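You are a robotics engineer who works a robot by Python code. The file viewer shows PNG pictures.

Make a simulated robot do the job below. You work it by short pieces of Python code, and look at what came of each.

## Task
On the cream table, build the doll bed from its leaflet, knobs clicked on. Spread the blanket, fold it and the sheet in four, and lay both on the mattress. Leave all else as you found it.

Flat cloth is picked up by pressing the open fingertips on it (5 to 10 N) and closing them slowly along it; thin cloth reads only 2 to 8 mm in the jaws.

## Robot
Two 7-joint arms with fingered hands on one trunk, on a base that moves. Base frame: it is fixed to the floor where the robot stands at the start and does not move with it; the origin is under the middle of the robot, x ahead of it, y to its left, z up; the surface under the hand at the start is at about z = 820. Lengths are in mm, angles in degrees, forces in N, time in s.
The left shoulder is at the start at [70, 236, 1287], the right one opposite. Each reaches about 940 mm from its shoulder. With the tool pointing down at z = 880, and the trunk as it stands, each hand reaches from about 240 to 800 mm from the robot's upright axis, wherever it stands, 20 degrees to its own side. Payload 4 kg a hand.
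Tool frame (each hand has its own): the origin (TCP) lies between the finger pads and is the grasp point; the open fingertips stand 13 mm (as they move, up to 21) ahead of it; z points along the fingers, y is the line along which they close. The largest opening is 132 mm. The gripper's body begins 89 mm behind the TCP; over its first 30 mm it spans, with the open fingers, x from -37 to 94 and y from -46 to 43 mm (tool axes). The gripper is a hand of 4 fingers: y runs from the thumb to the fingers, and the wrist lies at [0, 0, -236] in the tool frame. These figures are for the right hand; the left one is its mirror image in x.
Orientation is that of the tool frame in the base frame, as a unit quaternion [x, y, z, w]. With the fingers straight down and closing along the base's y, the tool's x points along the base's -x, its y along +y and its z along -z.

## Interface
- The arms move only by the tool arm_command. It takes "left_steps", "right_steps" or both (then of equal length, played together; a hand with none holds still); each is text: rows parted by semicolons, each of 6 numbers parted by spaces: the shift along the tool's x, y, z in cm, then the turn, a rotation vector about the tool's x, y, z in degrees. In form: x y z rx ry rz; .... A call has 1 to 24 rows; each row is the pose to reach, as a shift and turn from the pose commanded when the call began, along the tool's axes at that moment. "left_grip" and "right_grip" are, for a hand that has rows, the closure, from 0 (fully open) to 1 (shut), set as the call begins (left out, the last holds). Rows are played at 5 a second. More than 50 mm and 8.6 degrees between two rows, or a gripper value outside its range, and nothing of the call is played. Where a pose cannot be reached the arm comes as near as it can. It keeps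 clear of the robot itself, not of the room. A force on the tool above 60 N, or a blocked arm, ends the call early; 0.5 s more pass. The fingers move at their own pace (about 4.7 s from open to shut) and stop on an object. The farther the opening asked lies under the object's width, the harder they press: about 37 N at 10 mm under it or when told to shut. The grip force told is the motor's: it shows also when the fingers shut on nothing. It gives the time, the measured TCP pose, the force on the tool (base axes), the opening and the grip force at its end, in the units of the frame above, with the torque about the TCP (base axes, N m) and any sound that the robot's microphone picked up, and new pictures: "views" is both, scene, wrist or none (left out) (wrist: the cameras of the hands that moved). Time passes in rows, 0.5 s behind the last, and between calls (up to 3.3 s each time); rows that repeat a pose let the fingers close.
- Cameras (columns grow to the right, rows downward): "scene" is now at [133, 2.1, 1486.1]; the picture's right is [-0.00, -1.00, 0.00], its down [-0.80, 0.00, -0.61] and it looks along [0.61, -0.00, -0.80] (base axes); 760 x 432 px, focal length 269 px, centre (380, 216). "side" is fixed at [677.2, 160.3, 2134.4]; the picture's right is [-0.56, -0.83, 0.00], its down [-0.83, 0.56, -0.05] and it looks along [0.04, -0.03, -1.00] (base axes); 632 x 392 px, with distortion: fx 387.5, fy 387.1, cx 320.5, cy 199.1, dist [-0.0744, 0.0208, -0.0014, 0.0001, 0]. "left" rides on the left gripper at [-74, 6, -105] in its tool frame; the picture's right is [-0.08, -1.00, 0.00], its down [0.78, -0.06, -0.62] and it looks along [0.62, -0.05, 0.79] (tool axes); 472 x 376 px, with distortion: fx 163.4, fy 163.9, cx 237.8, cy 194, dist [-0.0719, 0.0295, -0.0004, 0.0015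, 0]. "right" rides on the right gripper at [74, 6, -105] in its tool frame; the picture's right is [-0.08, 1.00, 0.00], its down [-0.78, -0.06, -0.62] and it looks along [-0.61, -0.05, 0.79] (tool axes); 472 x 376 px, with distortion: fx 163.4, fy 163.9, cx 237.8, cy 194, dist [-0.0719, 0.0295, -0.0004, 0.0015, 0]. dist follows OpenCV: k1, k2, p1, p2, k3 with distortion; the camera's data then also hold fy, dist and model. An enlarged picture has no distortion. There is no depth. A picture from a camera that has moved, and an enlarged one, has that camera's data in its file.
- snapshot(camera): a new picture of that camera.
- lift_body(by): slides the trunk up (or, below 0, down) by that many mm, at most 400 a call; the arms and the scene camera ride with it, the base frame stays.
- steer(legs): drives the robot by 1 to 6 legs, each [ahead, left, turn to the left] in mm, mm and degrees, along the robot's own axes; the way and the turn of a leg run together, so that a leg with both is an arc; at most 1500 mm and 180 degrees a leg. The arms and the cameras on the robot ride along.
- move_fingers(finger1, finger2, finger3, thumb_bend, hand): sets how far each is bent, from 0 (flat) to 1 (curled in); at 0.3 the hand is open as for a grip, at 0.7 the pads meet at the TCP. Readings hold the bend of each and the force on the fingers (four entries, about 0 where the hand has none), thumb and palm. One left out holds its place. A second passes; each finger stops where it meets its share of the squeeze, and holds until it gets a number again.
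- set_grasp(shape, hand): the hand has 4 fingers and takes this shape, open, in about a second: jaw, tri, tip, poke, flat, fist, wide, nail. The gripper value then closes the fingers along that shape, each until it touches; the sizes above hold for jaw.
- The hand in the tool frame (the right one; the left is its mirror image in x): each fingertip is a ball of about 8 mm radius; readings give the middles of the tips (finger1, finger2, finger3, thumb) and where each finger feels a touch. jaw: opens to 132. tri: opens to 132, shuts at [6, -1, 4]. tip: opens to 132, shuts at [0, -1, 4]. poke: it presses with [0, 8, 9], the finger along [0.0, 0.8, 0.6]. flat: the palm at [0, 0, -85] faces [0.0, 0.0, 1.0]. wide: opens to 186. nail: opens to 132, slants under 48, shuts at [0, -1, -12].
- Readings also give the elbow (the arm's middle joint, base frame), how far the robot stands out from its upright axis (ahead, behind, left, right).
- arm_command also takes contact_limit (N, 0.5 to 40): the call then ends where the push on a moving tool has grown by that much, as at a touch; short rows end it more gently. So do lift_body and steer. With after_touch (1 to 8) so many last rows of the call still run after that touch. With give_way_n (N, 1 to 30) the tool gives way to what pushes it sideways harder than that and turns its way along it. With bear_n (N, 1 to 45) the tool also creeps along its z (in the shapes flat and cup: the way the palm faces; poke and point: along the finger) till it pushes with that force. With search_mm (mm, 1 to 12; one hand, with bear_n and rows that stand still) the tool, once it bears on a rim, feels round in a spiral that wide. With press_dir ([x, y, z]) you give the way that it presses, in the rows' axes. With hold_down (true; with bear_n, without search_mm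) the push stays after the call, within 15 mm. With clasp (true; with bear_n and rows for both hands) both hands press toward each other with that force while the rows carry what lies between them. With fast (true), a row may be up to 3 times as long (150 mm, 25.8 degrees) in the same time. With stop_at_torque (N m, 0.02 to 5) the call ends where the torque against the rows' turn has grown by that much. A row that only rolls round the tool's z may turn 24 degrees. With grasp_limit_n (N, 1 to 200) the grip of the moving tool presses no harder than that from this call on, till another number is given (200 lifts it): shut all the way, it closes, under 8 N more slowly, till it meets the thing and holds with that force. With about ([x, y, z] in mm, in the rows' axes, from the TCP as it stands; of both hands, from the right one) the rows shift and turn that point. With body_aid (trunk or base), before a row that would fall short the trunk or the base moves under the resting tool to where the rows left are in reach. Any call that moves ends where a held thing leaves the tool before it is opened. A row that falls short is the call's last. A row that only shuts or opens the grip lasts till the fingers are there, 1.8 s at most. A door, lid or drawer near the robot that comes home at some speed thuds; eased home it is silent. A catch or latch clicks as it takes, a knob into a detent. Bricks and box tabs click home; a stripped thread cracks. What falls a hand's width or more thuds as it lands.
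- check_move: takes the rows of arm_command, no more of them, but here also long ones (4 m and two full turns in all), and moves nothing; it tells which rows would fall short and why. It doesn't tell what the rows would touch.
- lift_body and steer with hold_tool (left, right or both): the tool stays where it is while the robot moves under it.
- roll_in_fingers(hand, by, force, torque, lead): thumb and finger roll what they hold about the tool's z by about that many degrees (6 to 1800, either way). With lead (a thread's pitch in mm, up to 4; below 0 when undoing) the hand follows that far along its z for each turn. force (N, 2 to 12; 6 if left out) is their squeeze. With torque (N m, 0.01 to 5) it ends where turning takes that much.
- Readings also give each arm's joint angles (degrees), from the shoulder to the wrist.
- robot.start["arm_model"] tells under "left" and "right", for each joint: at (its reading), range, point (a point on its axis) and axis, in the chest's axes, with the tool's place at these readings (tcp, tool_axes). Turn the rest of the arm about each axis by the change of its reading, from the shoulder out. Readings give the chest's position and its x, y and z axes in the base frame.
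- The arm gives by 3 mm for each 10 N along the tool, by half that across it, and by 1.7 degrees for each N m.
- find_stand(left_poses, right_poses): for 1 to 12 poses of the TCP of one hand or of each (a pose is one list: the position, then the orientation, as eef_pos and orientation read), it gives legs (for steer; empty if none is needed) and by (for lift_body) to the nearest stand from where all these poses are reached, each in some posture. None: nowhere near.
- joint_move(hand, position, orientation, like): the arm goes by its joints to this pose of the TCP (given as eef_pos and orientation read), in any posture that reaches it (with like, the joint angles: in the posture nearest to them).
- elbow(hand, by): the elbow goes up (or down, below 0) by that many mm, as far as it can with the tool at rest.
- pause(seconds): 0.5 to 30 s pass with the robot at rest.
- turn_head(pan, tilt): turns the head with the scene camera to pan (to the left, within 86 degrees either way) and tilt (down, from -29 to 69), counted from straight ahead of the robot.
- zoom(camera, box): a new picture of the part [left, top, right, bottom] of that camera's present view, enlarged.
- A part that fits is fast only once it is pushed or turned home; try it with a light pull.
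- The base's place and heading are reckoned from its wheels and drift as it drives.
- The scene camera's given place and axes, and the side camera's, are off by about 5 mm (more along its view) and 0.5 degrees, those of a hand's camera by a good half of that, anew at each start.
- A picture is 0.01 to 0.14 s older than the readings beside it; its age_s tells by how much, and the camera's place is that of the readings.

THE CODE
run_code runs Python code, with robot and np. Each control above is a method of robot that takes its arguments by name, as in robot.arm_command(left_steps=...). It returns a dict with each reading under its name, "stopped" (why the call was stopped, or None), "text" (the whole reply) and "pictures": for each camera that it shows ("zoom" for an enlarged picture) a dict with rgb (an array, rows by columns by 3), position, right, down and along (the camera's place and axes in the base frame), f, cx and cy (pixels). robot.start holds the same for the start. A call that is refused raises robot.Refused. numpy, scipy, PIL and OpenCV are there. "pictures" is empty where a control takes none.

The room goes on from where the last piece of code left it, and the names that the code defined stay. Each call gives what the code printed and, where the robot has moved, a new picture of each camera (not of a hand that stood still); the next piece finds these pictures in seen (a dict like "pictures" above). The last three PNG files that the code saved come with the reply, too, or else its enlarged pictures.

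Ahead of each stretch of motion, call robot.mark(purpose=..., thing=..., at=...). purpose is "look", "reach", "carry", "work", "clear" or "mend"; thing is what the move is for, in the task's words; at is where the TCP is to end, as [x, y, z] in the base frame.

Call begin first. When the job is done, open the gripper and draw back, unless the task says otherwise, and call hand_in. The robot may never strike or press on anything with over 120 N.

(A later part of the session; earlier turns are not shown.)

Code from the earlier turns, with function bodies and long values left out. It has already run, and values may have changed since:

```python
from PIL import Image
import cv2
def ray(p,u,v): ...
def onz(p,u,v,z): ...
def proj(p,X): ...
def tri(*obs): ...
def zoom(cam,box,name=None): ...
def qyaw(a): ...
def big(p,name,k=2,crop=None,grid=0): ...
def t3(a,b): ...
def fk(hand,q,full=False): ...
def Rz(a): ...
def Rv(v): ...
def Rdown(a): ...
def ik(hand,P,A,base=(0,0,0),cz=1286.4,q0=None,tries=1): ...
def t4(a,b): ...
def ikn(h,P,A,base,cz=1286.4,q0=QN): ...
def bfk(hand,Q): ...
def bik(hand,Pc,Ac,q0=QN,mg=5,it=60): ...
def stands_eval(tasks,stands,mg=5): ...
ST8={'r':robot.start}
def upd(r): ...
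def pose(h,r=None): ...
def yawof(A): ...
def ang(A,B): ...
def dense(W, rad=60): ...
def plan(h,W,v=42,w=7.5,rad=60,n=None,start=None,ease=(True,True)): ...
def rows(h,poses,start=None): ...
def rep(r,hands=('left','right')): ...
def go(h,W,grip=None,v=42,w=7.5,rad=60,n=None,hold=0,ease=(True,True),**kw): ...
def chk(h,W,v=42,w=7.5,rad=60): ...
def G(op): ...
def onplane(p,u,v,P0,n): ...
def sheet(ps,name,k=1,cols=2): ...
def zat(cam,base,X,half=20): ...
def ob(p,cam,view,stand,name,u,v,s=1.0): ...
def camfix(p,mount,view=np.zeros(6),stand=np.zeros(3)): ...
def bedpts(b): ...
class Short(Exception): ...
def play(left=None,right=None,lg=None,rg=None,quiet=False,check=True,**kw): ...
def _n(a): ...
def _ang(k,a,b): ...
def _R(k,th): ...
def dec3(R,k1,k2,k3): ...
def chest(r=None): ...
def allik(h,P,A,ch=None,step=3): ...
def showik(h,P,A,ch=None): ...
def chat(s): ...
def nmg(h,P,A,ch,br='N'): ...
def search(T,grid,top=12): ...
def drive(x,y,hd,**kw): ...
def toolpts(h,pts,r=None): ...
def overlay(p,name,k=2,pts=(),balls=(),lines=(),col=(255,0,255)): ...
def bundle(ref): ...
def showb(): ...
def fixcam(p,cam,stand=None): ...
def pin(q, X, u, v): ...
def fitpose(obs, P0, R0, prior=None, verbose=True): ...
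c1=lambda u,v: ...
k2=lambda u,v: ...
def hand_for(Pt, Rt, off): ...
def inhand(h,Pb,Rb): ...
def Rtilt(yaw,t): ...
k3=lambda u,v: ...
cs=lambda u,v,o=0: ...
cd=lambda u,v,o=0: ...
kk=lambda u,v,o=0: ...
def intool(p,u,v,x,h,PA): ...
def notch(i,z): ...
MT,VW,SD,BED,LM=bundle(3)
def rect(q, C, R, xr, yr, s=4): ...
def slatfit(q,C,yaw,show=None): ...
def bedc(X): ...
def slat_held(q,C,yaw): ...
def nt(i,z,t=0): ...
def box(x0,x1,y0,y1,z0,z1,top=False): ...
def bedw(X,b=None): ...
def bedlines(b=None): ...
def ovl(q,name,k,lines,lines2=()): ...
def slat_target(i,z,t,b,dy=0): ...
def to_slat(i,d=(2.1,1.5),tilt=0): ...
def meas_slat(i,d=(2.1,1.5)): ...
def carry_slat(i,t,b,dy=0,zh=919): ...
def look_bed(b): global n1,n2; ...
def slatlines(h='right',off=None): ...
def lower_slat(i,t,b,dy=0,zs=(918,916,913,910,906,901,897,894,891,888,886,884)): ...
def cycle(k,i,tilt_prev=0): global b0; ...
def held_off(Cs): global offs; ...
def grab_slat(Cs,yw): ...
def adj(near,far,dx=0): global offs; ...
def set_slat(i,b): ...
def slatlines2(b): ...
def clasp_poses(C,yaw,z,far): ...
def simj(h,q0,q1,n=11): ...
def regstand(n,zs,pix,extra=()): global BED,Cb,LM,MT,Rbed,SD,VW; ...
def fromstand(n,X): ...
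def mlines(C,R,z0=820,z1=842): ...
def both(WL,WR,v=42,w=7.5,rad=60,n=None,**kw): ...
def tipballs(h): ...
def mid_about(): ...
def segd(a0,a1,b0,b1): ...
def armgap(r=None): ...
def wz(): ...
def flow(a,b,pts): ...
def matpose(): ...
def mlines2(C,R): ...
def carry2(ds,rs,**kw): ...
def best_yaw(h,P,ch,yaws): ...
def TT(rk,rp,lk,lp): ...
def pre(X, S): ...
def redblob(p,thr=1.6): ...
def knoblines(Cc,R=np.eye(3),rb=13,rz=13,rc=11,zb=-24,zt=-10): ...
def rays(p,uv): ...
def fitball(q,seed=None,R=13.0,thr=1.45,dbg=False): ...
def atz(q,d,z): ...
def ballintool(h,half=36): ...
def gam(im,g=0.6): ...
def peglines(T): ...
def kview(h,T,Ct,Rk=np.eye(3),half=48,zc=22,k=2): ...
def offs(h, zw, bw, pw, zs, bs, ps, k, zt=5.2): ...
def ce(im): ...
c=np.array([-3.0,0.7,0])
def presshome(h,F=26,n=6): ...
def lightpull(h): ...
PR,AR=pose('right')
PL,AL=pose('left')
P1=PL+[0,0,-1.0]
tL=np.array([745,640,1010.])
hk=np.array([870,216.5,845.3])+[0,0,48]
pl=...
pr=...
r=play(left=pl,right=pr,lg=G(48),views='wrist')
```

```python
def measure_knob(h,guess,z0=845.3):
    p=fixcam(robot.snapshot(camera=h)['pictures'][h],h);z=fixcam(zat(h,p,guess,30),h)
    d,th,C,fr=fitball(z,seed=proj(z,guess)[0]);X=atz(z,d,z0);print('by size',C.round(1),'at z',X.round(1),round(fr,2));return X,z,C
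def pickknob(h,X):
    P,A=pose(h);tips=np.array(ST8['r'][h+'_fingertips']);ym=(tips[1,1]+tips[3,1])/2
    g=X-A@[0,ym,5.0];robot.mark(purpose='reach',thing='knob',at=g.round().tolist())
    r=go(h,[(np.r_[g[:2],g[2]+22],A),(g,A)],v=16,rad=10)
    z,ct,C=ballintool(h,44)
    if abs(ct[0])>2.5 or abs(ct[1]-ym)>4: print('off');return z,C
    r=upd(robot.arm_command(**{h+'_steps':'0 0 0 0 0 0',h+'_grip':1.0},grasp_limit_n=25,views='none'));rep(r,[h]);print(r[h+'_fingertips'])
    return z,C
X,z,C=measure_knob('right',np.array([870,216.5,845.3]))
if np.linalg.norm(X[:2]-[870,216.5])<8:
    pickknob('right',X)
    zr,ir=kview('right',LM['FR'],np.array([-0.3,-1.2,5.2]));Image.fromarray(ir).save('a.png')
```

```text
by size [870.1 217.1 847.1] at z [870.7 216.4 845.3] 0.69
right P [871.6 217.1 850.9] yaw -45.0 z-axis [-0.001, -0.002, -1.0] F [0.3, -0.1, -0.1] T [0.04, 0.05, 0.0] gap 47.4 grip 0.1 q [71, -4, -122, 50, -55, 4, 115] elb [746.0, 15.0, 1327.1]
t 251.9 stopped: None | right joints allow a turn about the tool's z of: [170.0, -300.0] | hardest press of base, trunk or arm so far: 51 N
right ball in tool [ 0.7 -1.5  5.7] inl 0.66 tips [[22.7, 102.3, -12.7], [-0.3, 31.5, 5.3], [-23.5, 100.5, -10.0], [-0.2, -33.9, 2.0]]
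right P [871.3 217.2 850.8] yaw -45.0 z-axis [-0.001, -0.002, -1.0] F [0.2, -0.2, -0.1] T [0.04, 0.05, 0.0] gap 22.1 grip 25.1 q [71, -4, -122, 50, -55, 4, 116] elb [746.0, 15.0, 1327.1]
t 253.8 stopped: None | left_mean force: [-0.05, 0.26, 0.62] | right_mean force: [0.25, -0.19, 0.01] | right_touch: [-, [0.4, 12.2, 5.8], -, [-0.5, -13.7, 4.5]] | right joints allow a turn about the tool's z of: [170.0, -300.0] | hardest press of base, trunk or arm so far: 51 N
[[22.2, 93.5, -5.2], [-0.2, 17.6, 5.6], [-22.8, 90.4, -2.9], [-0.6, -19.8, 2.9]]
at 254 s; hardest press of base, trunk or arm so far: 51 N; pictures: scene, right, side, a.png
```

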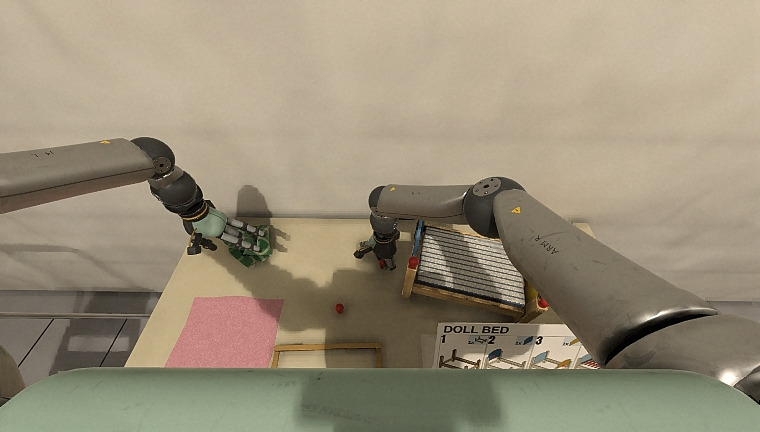

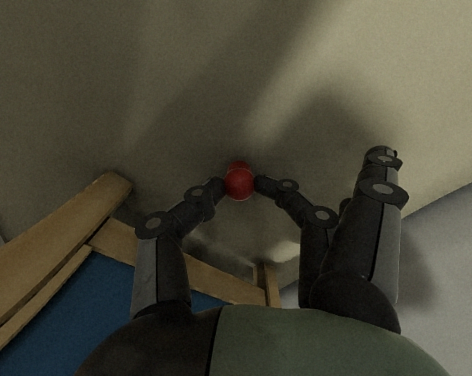

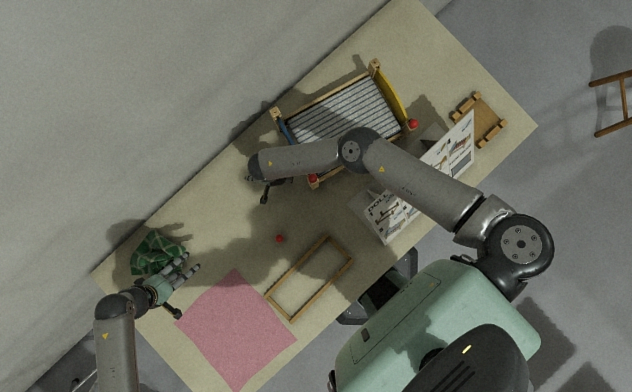

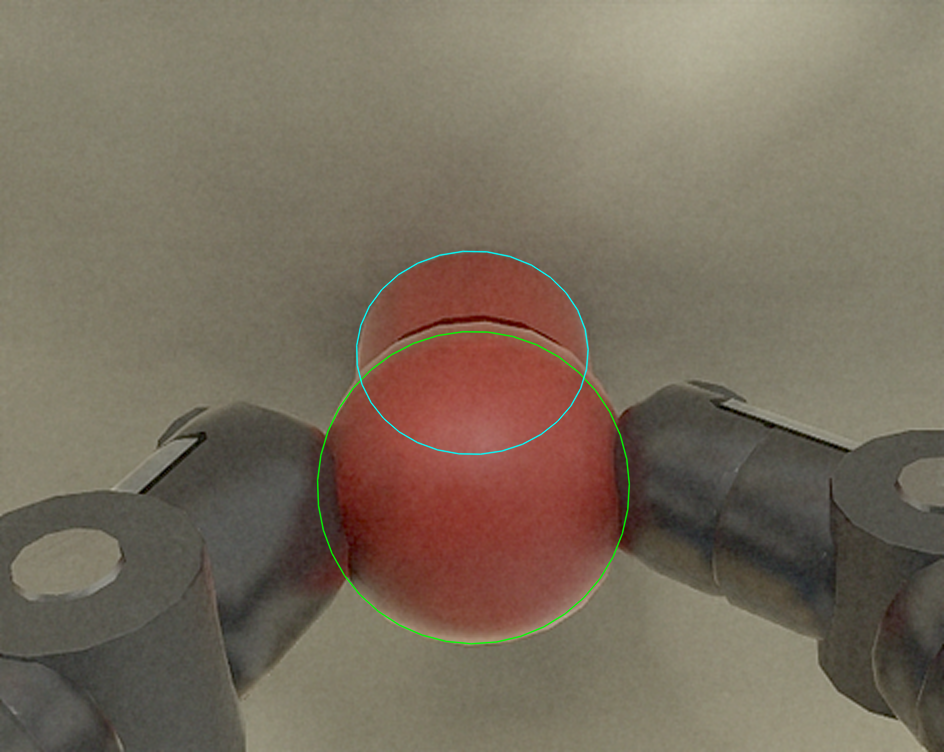

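```python
PR,AR=pose('right');CtR=np.array([0.1,-0.9,5.2]);An=Rdown(15)
hR=LM['FR']+[3,2.5,42+27]
robot.mark(purpose='carry',thing='knob',at=hR.round().tolist())
r=go('right',[(PR+[0,4,60],AR),(np.array([875,215,1098.]),Rdown(-38)),(np.array([905,40,1095.]),Rdown(-15)),(hR,An)],v=42,rad=50,views='wrist')
def hoverviews(h,k,Ct):
    P,A=pose(h);zw,iw=kview(h,LM[k],Ct);pS=fixcam(robot.snapshot(camera='scene')['pictures']['scene'],'scene')
    C=P+A@Ct;zs=fixcam(zat('scene',pS,(C+LM[k])/2,32),'scene')
    a=cv2.resize(ce(cv2.GaussianBlur(zw['rgb'][0:340,136:336],(0,0),0.7)),None,fx=3,fy=3,interpolation=cv2.INTER_CUBIC)
    b=cv2.resize(gam(zs['rgb'][46:386,180:580],.75),None,fx=3,fy=3,interpolation=cv2.INTER_CUBIC)
    Image.fromarray(np.hstack([a,b])).save('a.png');return zw,zs
w3=lambda u,v:(136+(u+.5)/3-.5,(v+.5)/3-.5)
s3=lambda u,v:(180+(u-600+.5)/3-.5,46+(v+.5)/3-.5)
zw,zs=hoverviews('right','FR',CtR)
```

```text
right P [ 993.7 -233.3 1050.5] yaw 15.1 z-axis [0.002, -0.002, -1.0] F [0.5, -0.1, -0.5] T [0.04, 0.09, 0.01] gap 22.1 grip 25.4 q [99, 50, -125, 67, -65, 16, 15] elb [726.0, -290.0, 1469.1]
t 258.6 stopped: None | right_touch: [-, [0.3, 12.0, 6.2], -, [-0.3, -14.1, 3.7]] | right joints allow a turn about the tool's z of: [170.0, -190.0] | hardest press of base, trunk or arm so far: 51 N
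at 259 s; hardest press of base, trunk or arm so far: 51 N; pictures: scene, right, side, a.png
```

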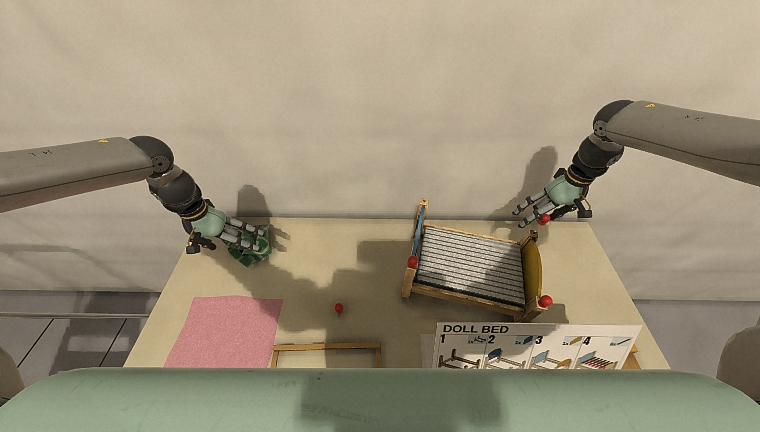

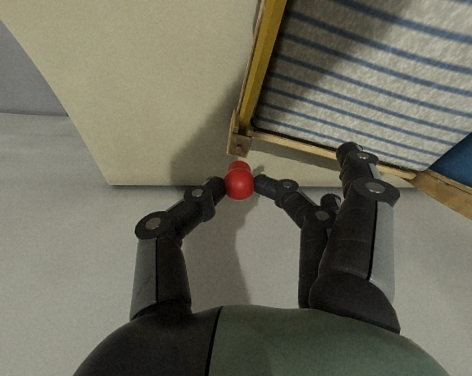

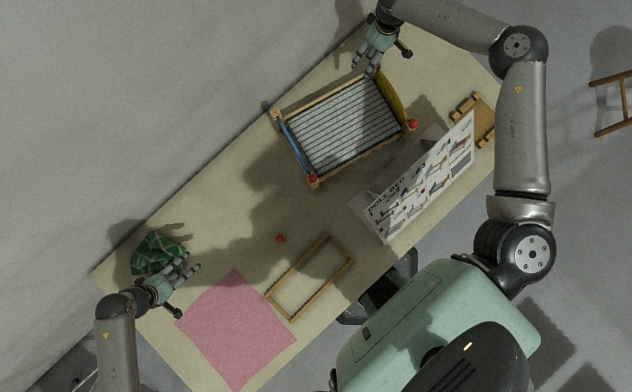

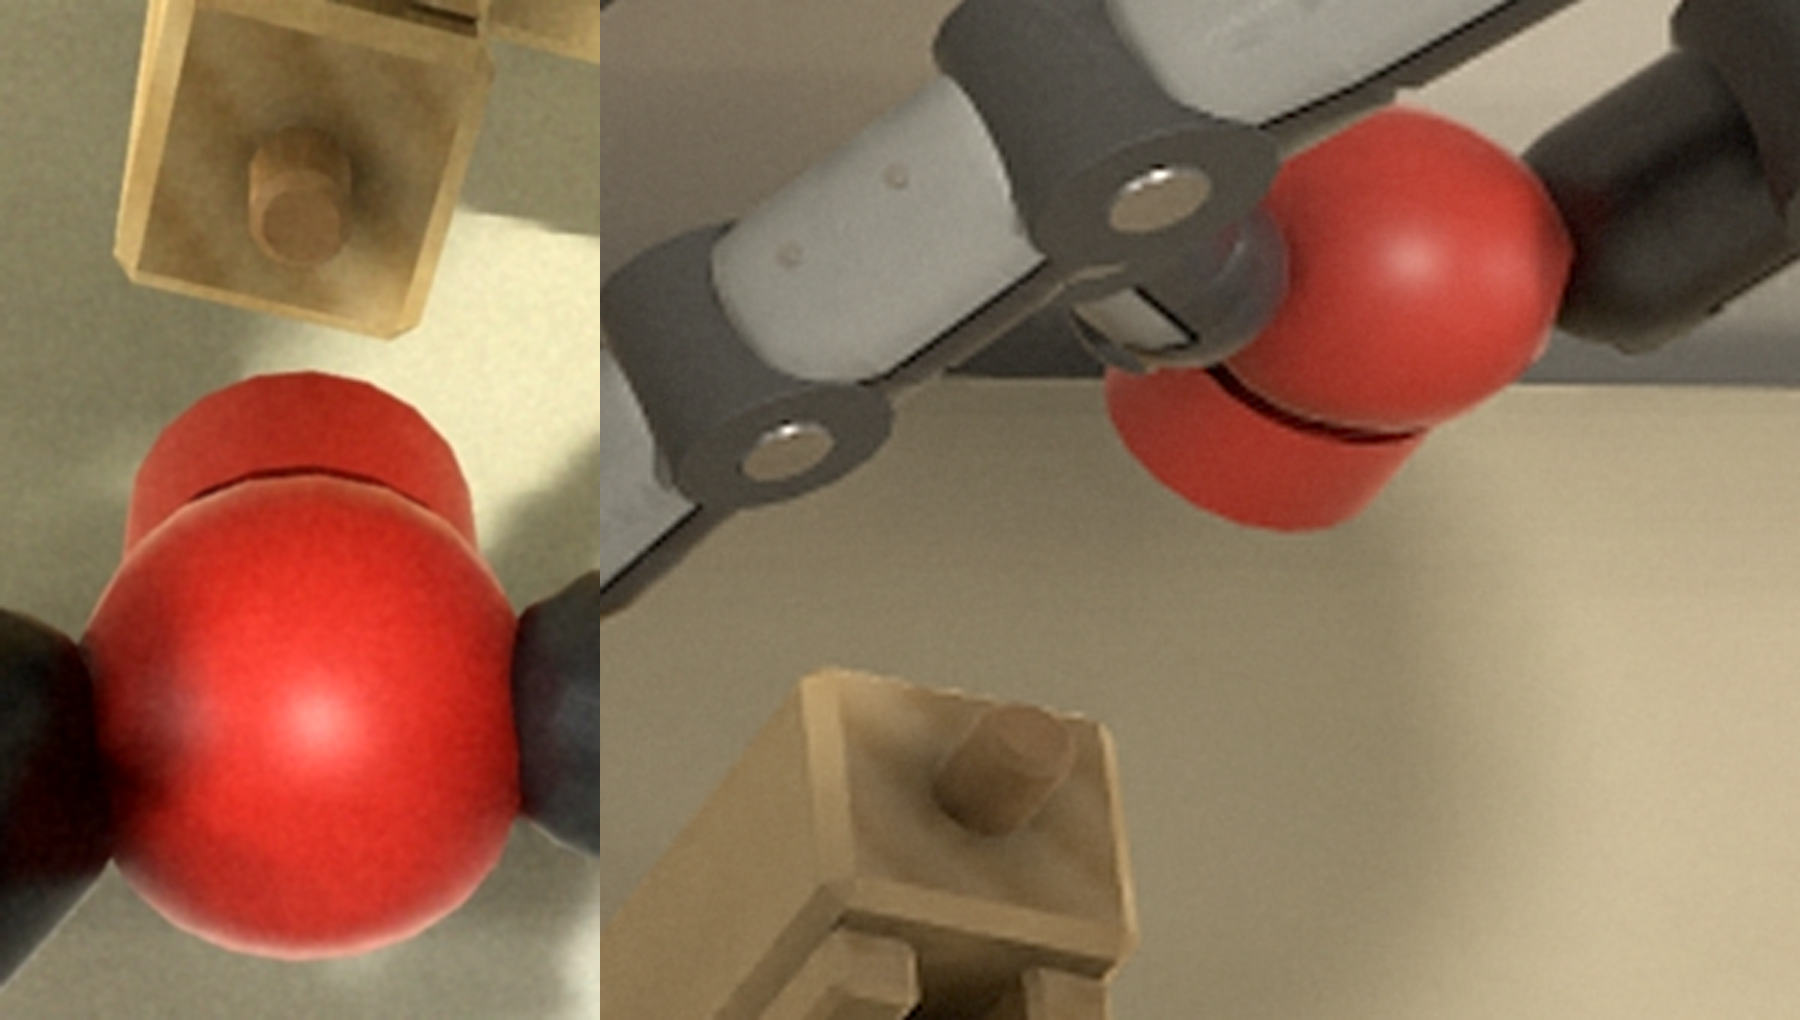

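```python
C_,b=offs('right',zw,w3(304,717.5),w3(300,225),zs,s3(1395,267),s3(1028,737),'FR')
```

```text
h 56.1 mis 7.50 [-5.1 -1.1] [-9.3  5.1]
   h 58.1 mis 5.79 [-4.2 -1. ] [-7.5  3.8]
   h 60.1 mis 4.08 [-3.4 -0.8] [-5.7  2.6]
   h 62.1 mis 2.38 [-2.6 -0.7] [-3.9  1.3]
   h 64.1 mis 0.67 [-1.8 -0.5] [-2.1  0.1]
   h 66.1 mis 1.04 [-0.9 -0.3] [-0.3 -1.2]
   h 68.1 mis 2.74 [-0.1 -0.2] [ 1.4 -2.4]
   h 70.1 mis 4.45 [ 0.7 -0. ] [ 3.2 -3.7]
   h 72.1 mis 6.16 [1.5 0.1] [ 5. -5.]
right ball in tool [ 0.5 -0.9  5.2] told h 64.1 best 0.18 65.1 [ -1.4  -0.4 -65.1] [ -1.2  -0.6 -65.1]
at 259 s; hardest press of base, trunk or arm so far: 51 N; pictures: none, as the robot has not moved
```

```python
def seat(h,Ct,D,hh):
    P,A=pose(h);T=P+A@Ct+[D[0],D[1],-hh]          # peg top in the arm's own reckoning
    g=T+[0,0,3.5]-A@(Ct+[0,0,22])
    robot.mark(purpose='carry',thing='knob',at=g.round().tolist())
    r=go(h,[(np.r_[g[:2],g[2]+18],A),(g,A)],v=12,rad=10)
    P,A=pose(h);B=P+A@(Ct+[0,0,22]);c=np.r_[(T-B)[:2],0];gap=B[2]-T[2];print('trim',c.round(1),'gap',round(gap,1))
    robot.mark(purpose='work',thing='knob',at=(P+c-[0,0,gap+10]).round().tolist())
    r=play(**{h:[(P+c+[0,0,-z],A) for z in (0.5,2,4,6,8,10,12,14,16,17.5)]},contact_limit=5,views='none')
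    P,A=pose(h);B=P+A@(Ct+[0,0,22]);print('depth on peg',round(T[2]-B[2],1),'lateral',(B-T)[:2].round(1));return T,T[2]-B[2]
T_,dep=seat('right',np.array([0.5,-0.9,5.2]),(-1.5,-0.5),64.5)
```

```text
right P [ 991.8 -233.2 1011. ] yaw 15.1 z-axis [0.002, -0.002, -1.0] F [0.3, -0.2, -0.3] T [0.05, 0.06, 0.0] gap 22.1 grip 24.9 q [93, 48, -125, 65, -61, 15, 15] elb [731.1, -284.1, 1446.9]
t 260.0 stopped: None | right_touch: [-, [0.4, 12.5, 6.2], -, [0.0, -13.0, 4.5]] | right joints allow a turn about the tool's z of: [170.0, -190.0] | hardest press of base, trunk or arm so far: 51 N
trim [ 0.4 -0.6  0. ] gap 3.0
right P [ 992.7 -233.4 1010.6] yaw 15.1 z-axis [0.002, -0.002, -1.0] F [0.3, -0.2, 0.5] T [0.06, 0.06, 0.0] gap 22.1 grip 25.1 q [93, 48, -124, 64, -61, 15, 15] elb [731.2, -283.0, 1446.0]
t 261.4 stopped: stopped in row 5 (right hand): the force on the tool changed by as much as was asked; the commanded pose now lies on the row's line, as far along as the tool got | right_touch: [-, [-0.1, 11.7, 6.0], -, [0.3, -15.0, 3.4]] | right joints allow a turn about the tool's z of: [170.0, -190.0] | hardest press of base, trunk or arm so far: 51 N | stopped in row 5 (right hand): the force on the tool changed by as much as was asked; the commanded pose now lies on the row's line, as far along as the tool got
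depth on peg -2.6 lateral [0.5 0.4]
at 261 s; hardest press of base, trunk or arm so far: 51 N; pictures: scene, right, side
```

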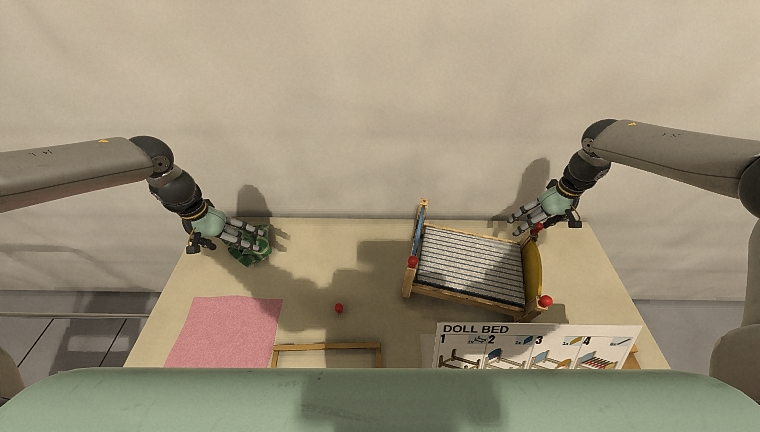

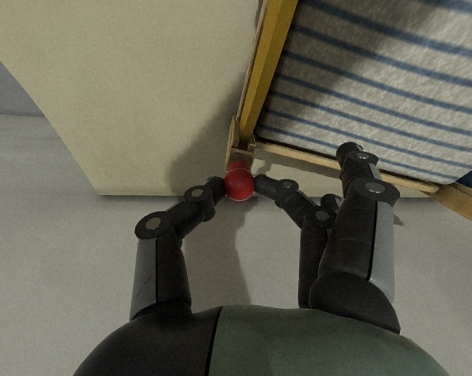

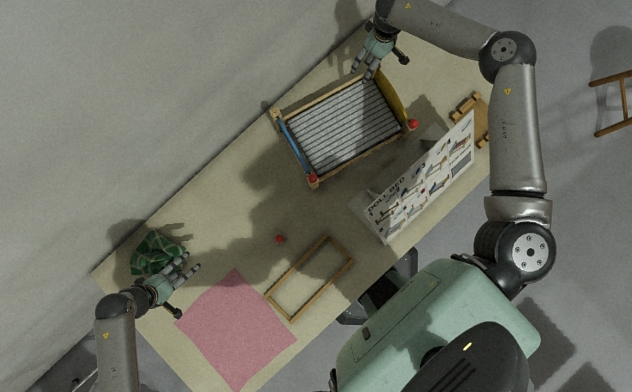

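```python
CtR=np.array([0.5,-0.9,5.2]);T_=T_+[0,0,0]
zw2,iw=kview('right',T_,CtR)
pS=fixcam(robot.snapshot(camera='scene')['pictures']['scene'],'scene')
z=fixcam(zat('scene',pS,LM['FR']+[0,0,8],20),'scene');q=dict(z);q['rgb']=gam(z['rgb'],0.8)
Tp=atz(zs,rays(zs,s3(1028,737))[0],LM['FR'][2]);C=Tp+[0,0,24.5]
i2=overlay(q,None,752/432,balls=[(C,13.1)],lines=knoblines(C,zb=-24.5,zt=-22)[:32]+peglines(Tp))
Image.fromarray(np.hstack([iw,i2[:752,200:1100]])).save('a.png');print(Tp,T_)
```

```text
[ 990.1 -234.3  981.2] [ 992.  -234.8  980.8]
at 261 s; hardest press of base, trunk or arm so far: 51 N; pictures: a.png
```

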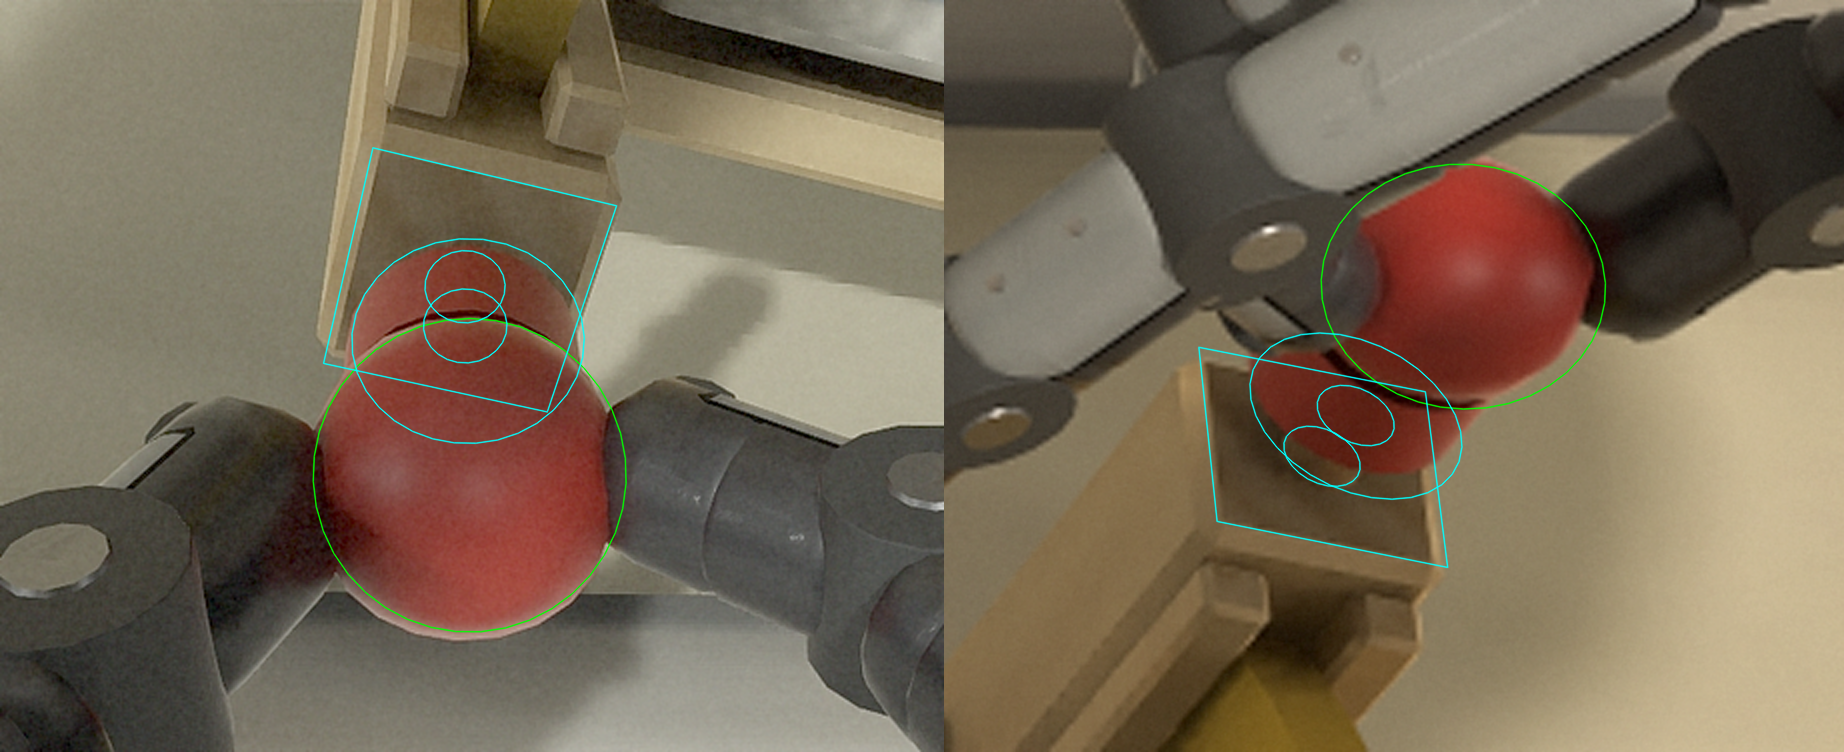

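```python
P0,_=pose('right')
r=upd(robot.arm_command(right_steps='; '.join(['0 0 0 0 0 0']*3),bear_n=26,search_mm=3,views='none'));rep(r,['right'])
print(pose('right')[0]-P0,r['right_fingertips'])
```

```text
right P [ 991.2 -234.2 1000.1] yaw 14.8 z-axis [0.0, 0.0, -1.0] F [-3.3, 1.5, 6.2] T [0.1, 0.11, 0.01] gap 23.0 grip 25.1 q [91, 48, -124, 63, -60, 15, 15] elb [733.0, -281.0, 1438.0]
t 265.0 stopped: stopped in row 3 (right hand): it sank and bears again, or is held from two sides; the commanded pose is now the measured one | left_mean force: [-0.17, 0.05, 0.26] | right_mean force: [0.02, -0.45, 6.34] | right_touch: [-, [0.1, 13.0, 6.5], -, [0.0, -13.4, 3.4]] | right joints allow a turn about the tool's z of: [170.0, -190.0] | the right tool went since the first touch: [-1.5, -1.0, -10.2] | heard: snap | hardest press of base, trunk or arm so far: 51 N | stopped in row 3 (right hand): it sank and bears again, or is held from two sides; the commanded pose is now the measured one
[ -1.5  -0.8 -10.5] [[22.6, 78.0, 4.1], [-0.7, 17.9, 4.6], [-23.0, 78.6, 3.3], [0.2, -19.3, 2.0]]
at 265 s; hardest press of base, trunk or arm so far: 51 N; pictures: scene, right, side
```

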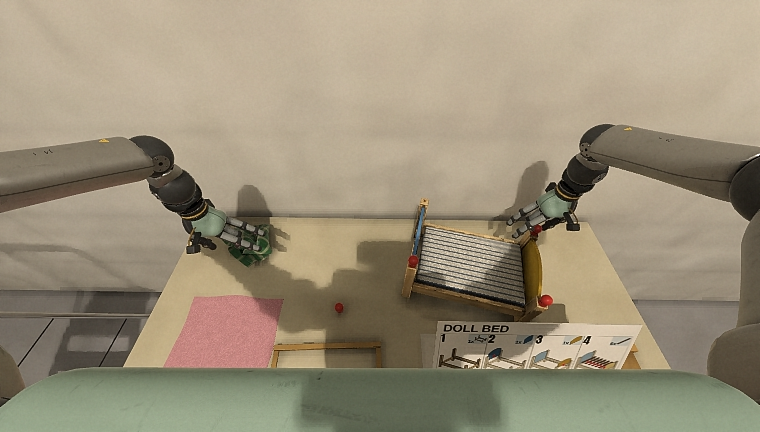

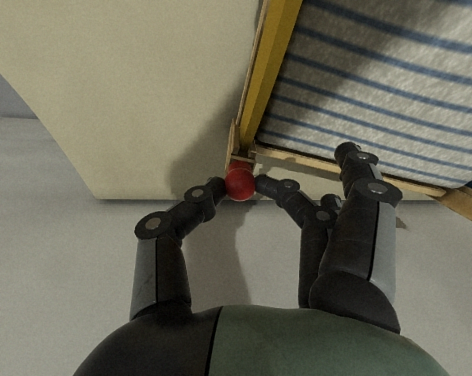

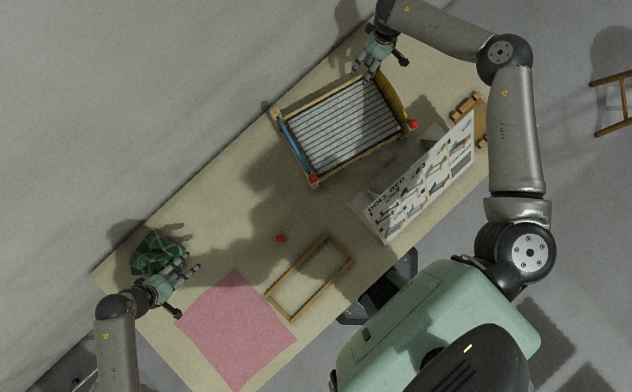

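```python
r=lightpull('right')
if r['right_contact_force'][2]<-1.5:
    PR,AR=pose('right');P1=PR+[0,0,-1.0];hk=np.array([697.5,319.5,845.3+48])
    robot.mark(purpose='reach',thing='knob',at=hk.round().tolist())
    pr=[(P1,AR),(P1,AR)]+plan('right',[(P1+[0,0,60],AR),(np.array([905,20,1095.]),Rdown(10)),(np.array([800,260,1095.]),Rdown(5)),(np.array([702,318,1000.]),Rdown(0)),(hk,Rdown(0))],v=44,rad=45,start=(P1,AR))
    print(len(pr))
    r=play(right=pr,rg=G(48),views='wrist');print(armgap())
    X,z,C=measure_knob('right',np.array([697.5,319.5,845.3]))
```

```text
right P [ 991.7 -234.6 1000.8] yaw 14.8 z-axis [-0.0, 0.002, -1.0] F [-0.8, 2.2, -1.9] T [0.11, 0.09, 0.01] gap 22.8 grip 24.5 q [92, 48, -124, 63, -60, 15, 15] elb [732.0, -281.9, 1439.2]
t 266.1 stopped: None | left_mean force: [-0.25, 0.3, 0.23] | right_mean force: [-1.77, 1.85, -1.41] | right_touch: [-, [0.6, 13.2, 6.3], -, [-0.4, -12.7, 3.9]] | right joints allow a turn about the tool's z of: [170.0, -190.0] | hardest press of base, trunk or arm so far: 51 N
23
right P [698.9 318.5 893.3] yaw 0.1 z-axis [0.004, -0.006, -1.0] F [0.4, -0.2, -0.3] T [0.04, 0.08, 0.0] gap 48.3 grip 0.1 q [73, -13, -117, 72, -63, -9, 97] elb [727.9, 69.1, 1339.1]
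t 272.8 stopped: None | right joints allow a turn about the tool's z of: [90.0, -280.0] | hardest press of base, trunk or arm so far: 51 N
321
by size [695.8 318.8 846.7] at z [696.5 318.8 845.3] 0.68
at 273 s; hardest press of base, trunk or arm so far: 51 N; pictures: scene, right, side, 516_zoom.png
```

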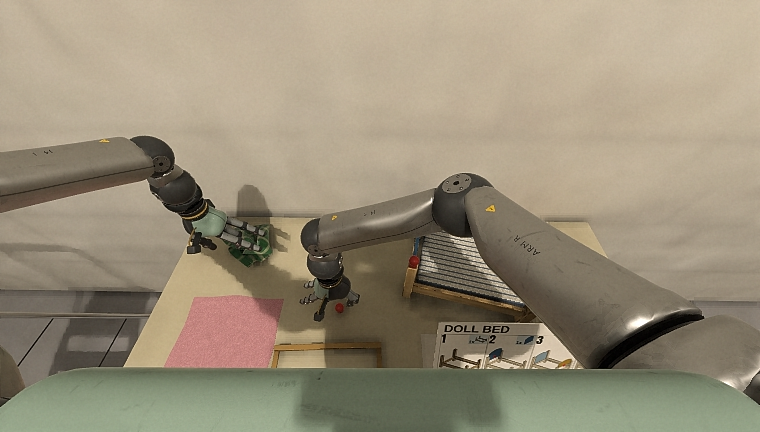

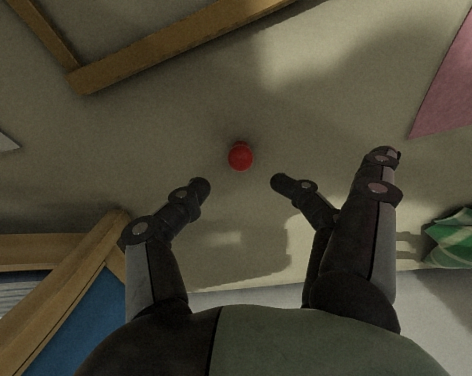

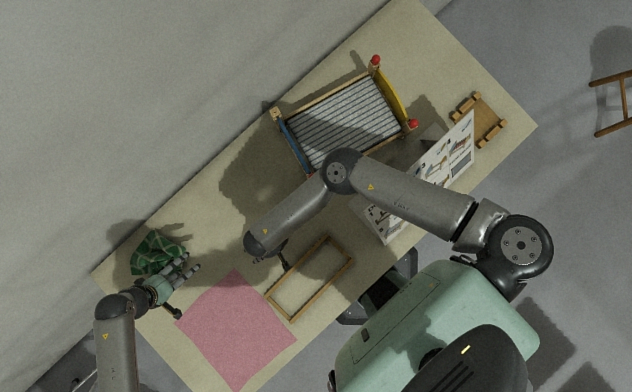

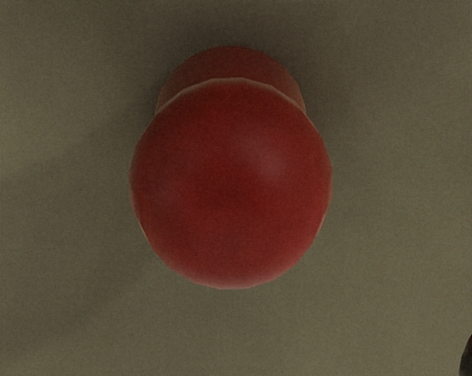

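```python
pS=fixcam(seen['scene'],'scene')
za=zoom('scene',[0,250,180,352]);zb=zoom('scene',[600,250,760,341])
sheet([za,zb],'a.png',1)
for uv in [(10,290),(130,292),(630,299),(700,301)]: print(uv,onz(pS,uv[0],uv[1],0).round())
for uv in [(205,217),(400,219),(588,221)]: print(uv,onz(pS,uv[0],uv[1],820).round())
```

```text
(10, 290) [ 664. 2567.    0.]
(130, 292) [ 796. 1817.    0.]
(630, 299) [ 1354. -1304.     0.]
(700, 301) [ 1425. -1739.     0.]
(205, 217) [942. 933. 820.]
(400, 219) [1080.  186.  820.]
(588, 221) [1212. -537.  820.]
at 273 s; hardest press of base, trunk or arm so far: 51 N; pictures: a.png
```

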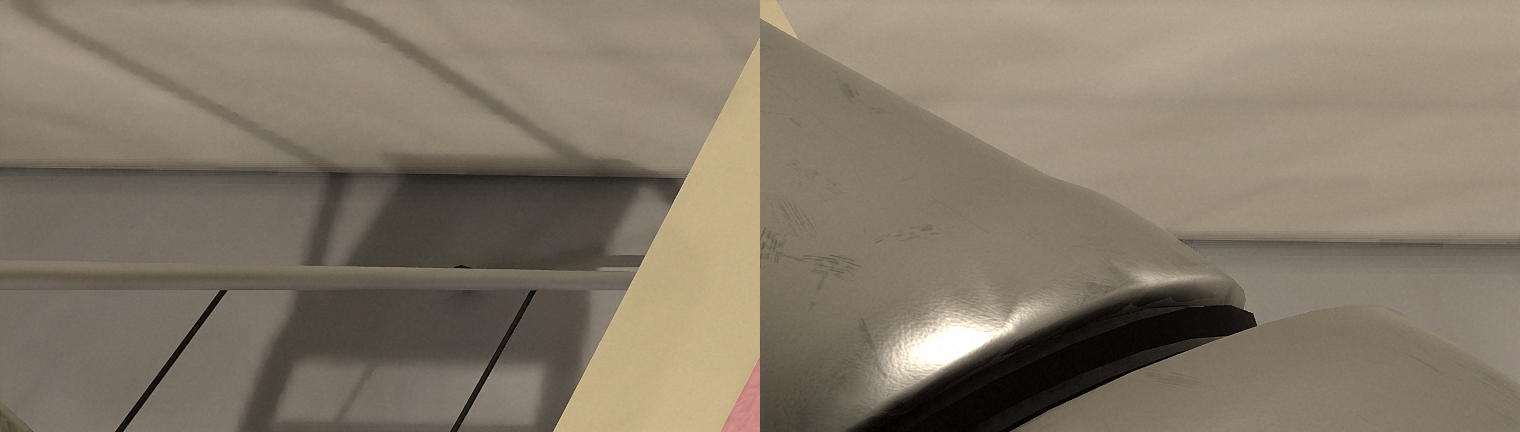

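```python
z,C=pickknob('right',X)
if ST8['r']['right_grasp_force']>15:
    PR,AR=pose('right');CtR=np.array([0,-1.0,5.2]);hR=LM['FL']+[1,1.5,42+29]
    robot.mark(purpose='carry',thing='knob',at=hR.round().tolist())
    r=go('right',[(PR+[3,0,60],AR),(np.array([900,230,1095.]),Rdown(20)),(hR,Rdown(30))],v=42,rad=60,views='wrist')
    zw,zs=hoverviews('right','FL',CtR)
```

```text
right P [695.7 320.7 850.1] yaw 0.1 z-axis [0.002, -0.008, -1.0] F [0.7, -0.4, -0.1] T [0.08, 0.13, 0.0] gap 48.3 grip 0.1 q [66, -14, -117, 63, -62, -12, 91] elb [708.0, 73.0, 1303.0]
t 274.1 stopped: None | right joints allow a turn about the tool's z of: [120.0, -280.0] | hardest press of base, trunk or arm so far: 51 N
right ball in tool [-0.2 -2.1  5.2] inl 0.66 tips [[22.6, 95.9, -5.6], [-0.4, 31.9, 5.0], [-23.1, 99.4, -9.7], [-0.4, -34.4, 2.7]]
right P [695.9 320.6 850.4] yaw 0.1 z-axis [0.004, -0.006, -1.0] F [0.5, -0.4, -0.2] T [0.07, 0.09, 0.0] gap 21.9 grip 24.8 q [66, -14, -117, 63, -62, -12, 91] elb [709.0, 73.1, 1303.0]
t 276.0 stopped: None | left_mean force: [-0.41, 0.33, 0.48] | right_mean force: [0.47, -0.33, 0.05] | right_touch: [-, [-0.4, 13.0, 6.5], -, [0.3, -12.7, 4.9]] | right joints allow a turn about the tool's z of: [120.0, -280.0] | hardest press of base, trunk or arm so far: 51 N
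[[23.2, 92.7, -4.3], [0.2, 17.3, 5.5], [-22.9, 94.3, -5.1], [-0.2, -18.4, 3.2]]
right P [1011.6  108.9 1100.2] yaw 29.7 z-axis [0.003, 0.005, -1.0] F [0.5, -0.1, -0.4] T [0.05, 0.09, 0.0] gap 21.9 grip 25.1 q [99, 11, -121, 57, -69, 23, 29] elb [784.9, -69.0, 1489.8]
t 279.9 stopped: None | right_touch: [-, [-0.5, 12.6, 5.8], -, [0.2, -12.6, 5.5]] | right joints allow a turn about the tool's z of: [150.0, -220.0] | hardest press of base, trunk or arm so far: 51 N
at 280 s; hardest press of base, trunk or arm so far: 51 N; pictures: scene, right, side, a.png
```

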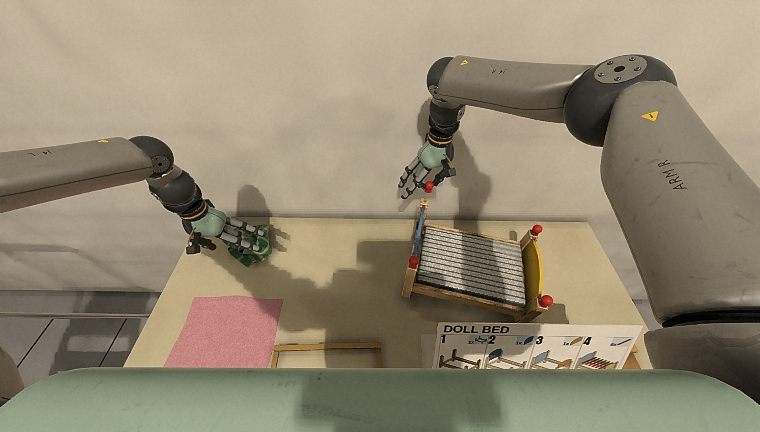

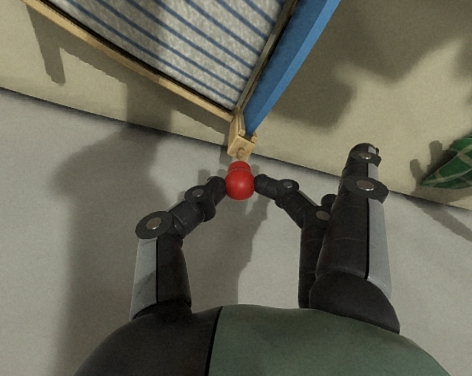

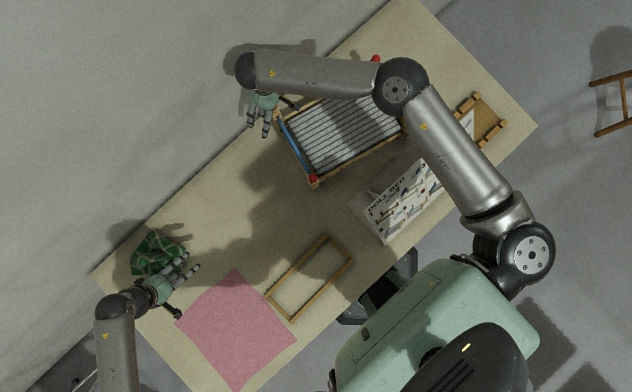

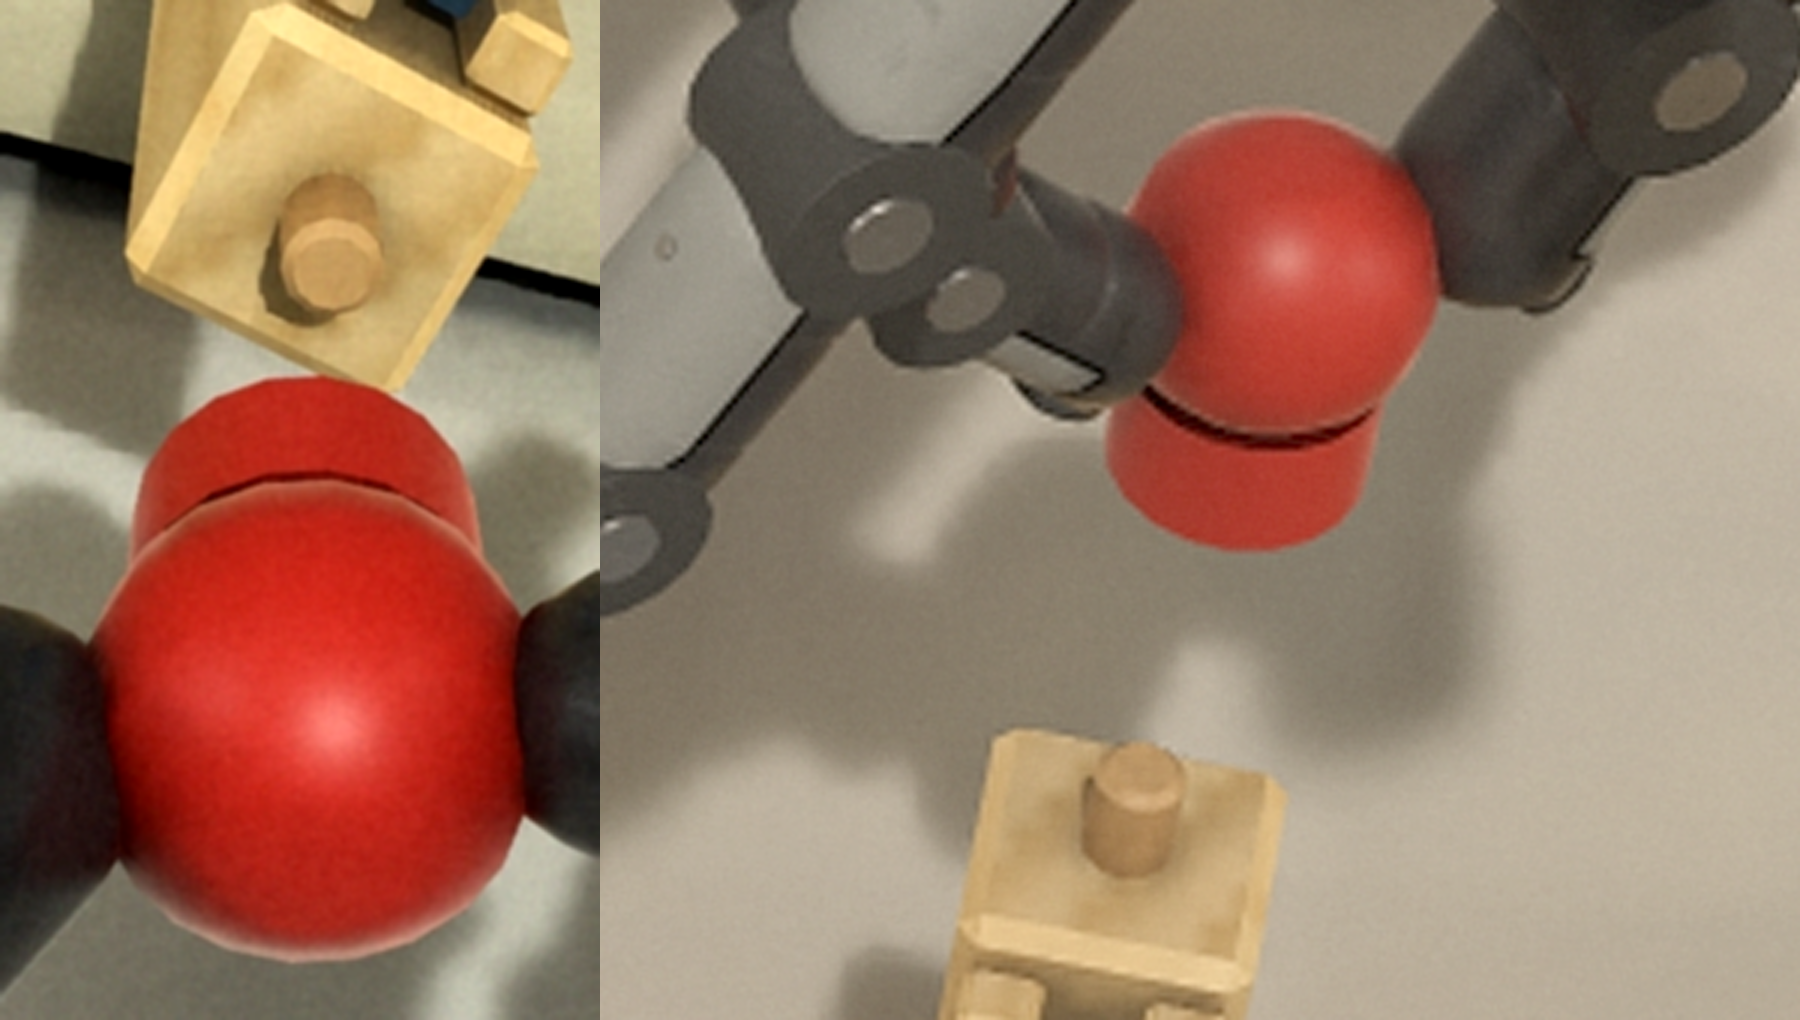

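```python
C_,b=offs('right',zw,w3(310,722),w3(332,274),zs,s3(1277.5,273),s3(1140,772),'FL')
```

```text
h 55.9 mis 4.42 [-2.4  1.3] [-6.5  2.9]
   h 57.9 mis 3.09 [-1.6  1.7] [-4.5  2.7]
   h 59.9 mis 1.77 [-0.8  2.1] [-2.5  2.5]
   h 61.9 mis 0.51 [-0.   2.5] [-0.5  2.4]
   h 63.9 mis 1.00 [0.8 2.9] [1.5 2.2]
   h 65.9 mis 2.30 [1.6 3.4] [3.5 2.1]
   h 67.9 mis 3.63 [2.3 3.8] [5.5 1.9]
   h 69.9 mis 4.96 [3.1 4.2] [7.5 1.8]
   h 71.9 mis 6.30 [3.9 4.6] [9.5 1.6]
right ball in tool [ 0.2 -0.6  5.2] told h 63.9 best 0.33 62.4 [  0.2   2.6 -62.4] [ -0.    2.4 -62.4]
at 280 s; hardest press of base, trunk or arm so far: 51 N; pictures: none, as the robot has not moved
```

```python
T_,dep=seat('right',np.array([0.2,-0.6,5.2]),(-0.2,2.3),63-2.5)
if dep>5: r=presshome('right')
else:
    r=upd(robot.arm_command(right_steps='; '.join(['0 0 0 0 0 0']*3),bear_n=26,search_mm=3,views='none'));rep(r,['right'])
if 'snap' in r['text']: r=lightpull('right')
```

```text
right P [1011.5  110.5 1064.9] yaw 29.7 z-axis [0.001, 0.004, -1.0] F [0.5, -0.2, -0.2] T [0.04, 0.09, 0.01] gap 21.9 grip 25.1 q [96, 10, -122, 55, -66, 22, 29] elb [785.9, -62.1, 1467.0]
t 281.2 stopped: None | right_touch: [-, [-0.4, 13.7, 6.2], -, [0.1, -12.9, 5.0]] | right joints allow a turn about the tool's z of: [160.0, -220.0] | hardest press of base, trunk or arm so far: 51 N
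trim [-0.1  0.6  0. ] gap 3.2
right P [1011.2  111.5 1052.9] yaw 29.7 z-axis [0.001, 0.004, -1.0] F [-0.9, -1.0, 0.7] T [0.04, 0.08, 0.01] gap 22.1 grip 24.9 q [94, 9, -122, 53, -66, 22, 28] elb [786.0, -58.0, 1458.1]
t 283.8 stopped: stopped in row 10 (right hand): the force on the tool changed by as much as was asked; the commanded pose now lies on the row's line, as far along as the tool got | right_touch: [-, [0.1, 13.0, 5.9], -, [0.1, -12.7, 4.1]] | right joints allow a turn about the tool's z of: [160.0, -220.0] | hardest press of base, trunk or arm so far: 51 N | stopped in row 10 (right hand): the force on the tool changed by as much as was asked; the commanded pose now lies on the row's line, as far along as the tool got
depth on peg 8.8 lateral [-0.2  0.4]
right P [1010.9  110.8 1049.6] yaw 29.5 z-axis [0.007, 0.006, -1.0] F [-4.6, -3.9, 26.5] T [0.01, 0.1, 0.0] gap 23.7 grip 25.0 q [93, 9, -122, 52, -65, 22, 28] elb [786.0, -54.1, 1452.9]
t 285.2 stopped: None | left_mean force: [-0.24, 0.03, 0.18] | right_mean force: [-3.0, -2.89, 19.09] | right_touch: [-, [-0.3, 12.9, 5.2], -, [-0.3, -13.1, 4.1]] | right joints allow a turn about the tool's z of: [160.0, -220.0] | heard: snap | hardest press of base, trunk or arm so far: 51 N
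right P [1010.7  111.1 1051.1] yaw 29.7 z-axis [-0.003, 0.005, -1.0] F [-2.3, -1.1, 0.1] T [0.08, 0.1, -0.01] gap 23.2 grip 25.3 q [94, 9, -122, 53, -66, 22, 28] elb [785.7, -56.9, 1456.1]
t 286.3 stopped: None | left_mean force: [-0.39, 0.08, 0.46] | right_mean force: [-2.83, -1.1, 0.87] | right_touch: [-, [-0.2, 13.8, 6.1], -, [-0.1, -13.2, 3.7]] | right joints allow a turn about the tool's z of: [160.0, -220.0] | hardest press of base, trunk or arm so far: 51 N
at 286 s; hardest press of base, trunk or arm so far: 51 N; pictures: scene, right, side
```

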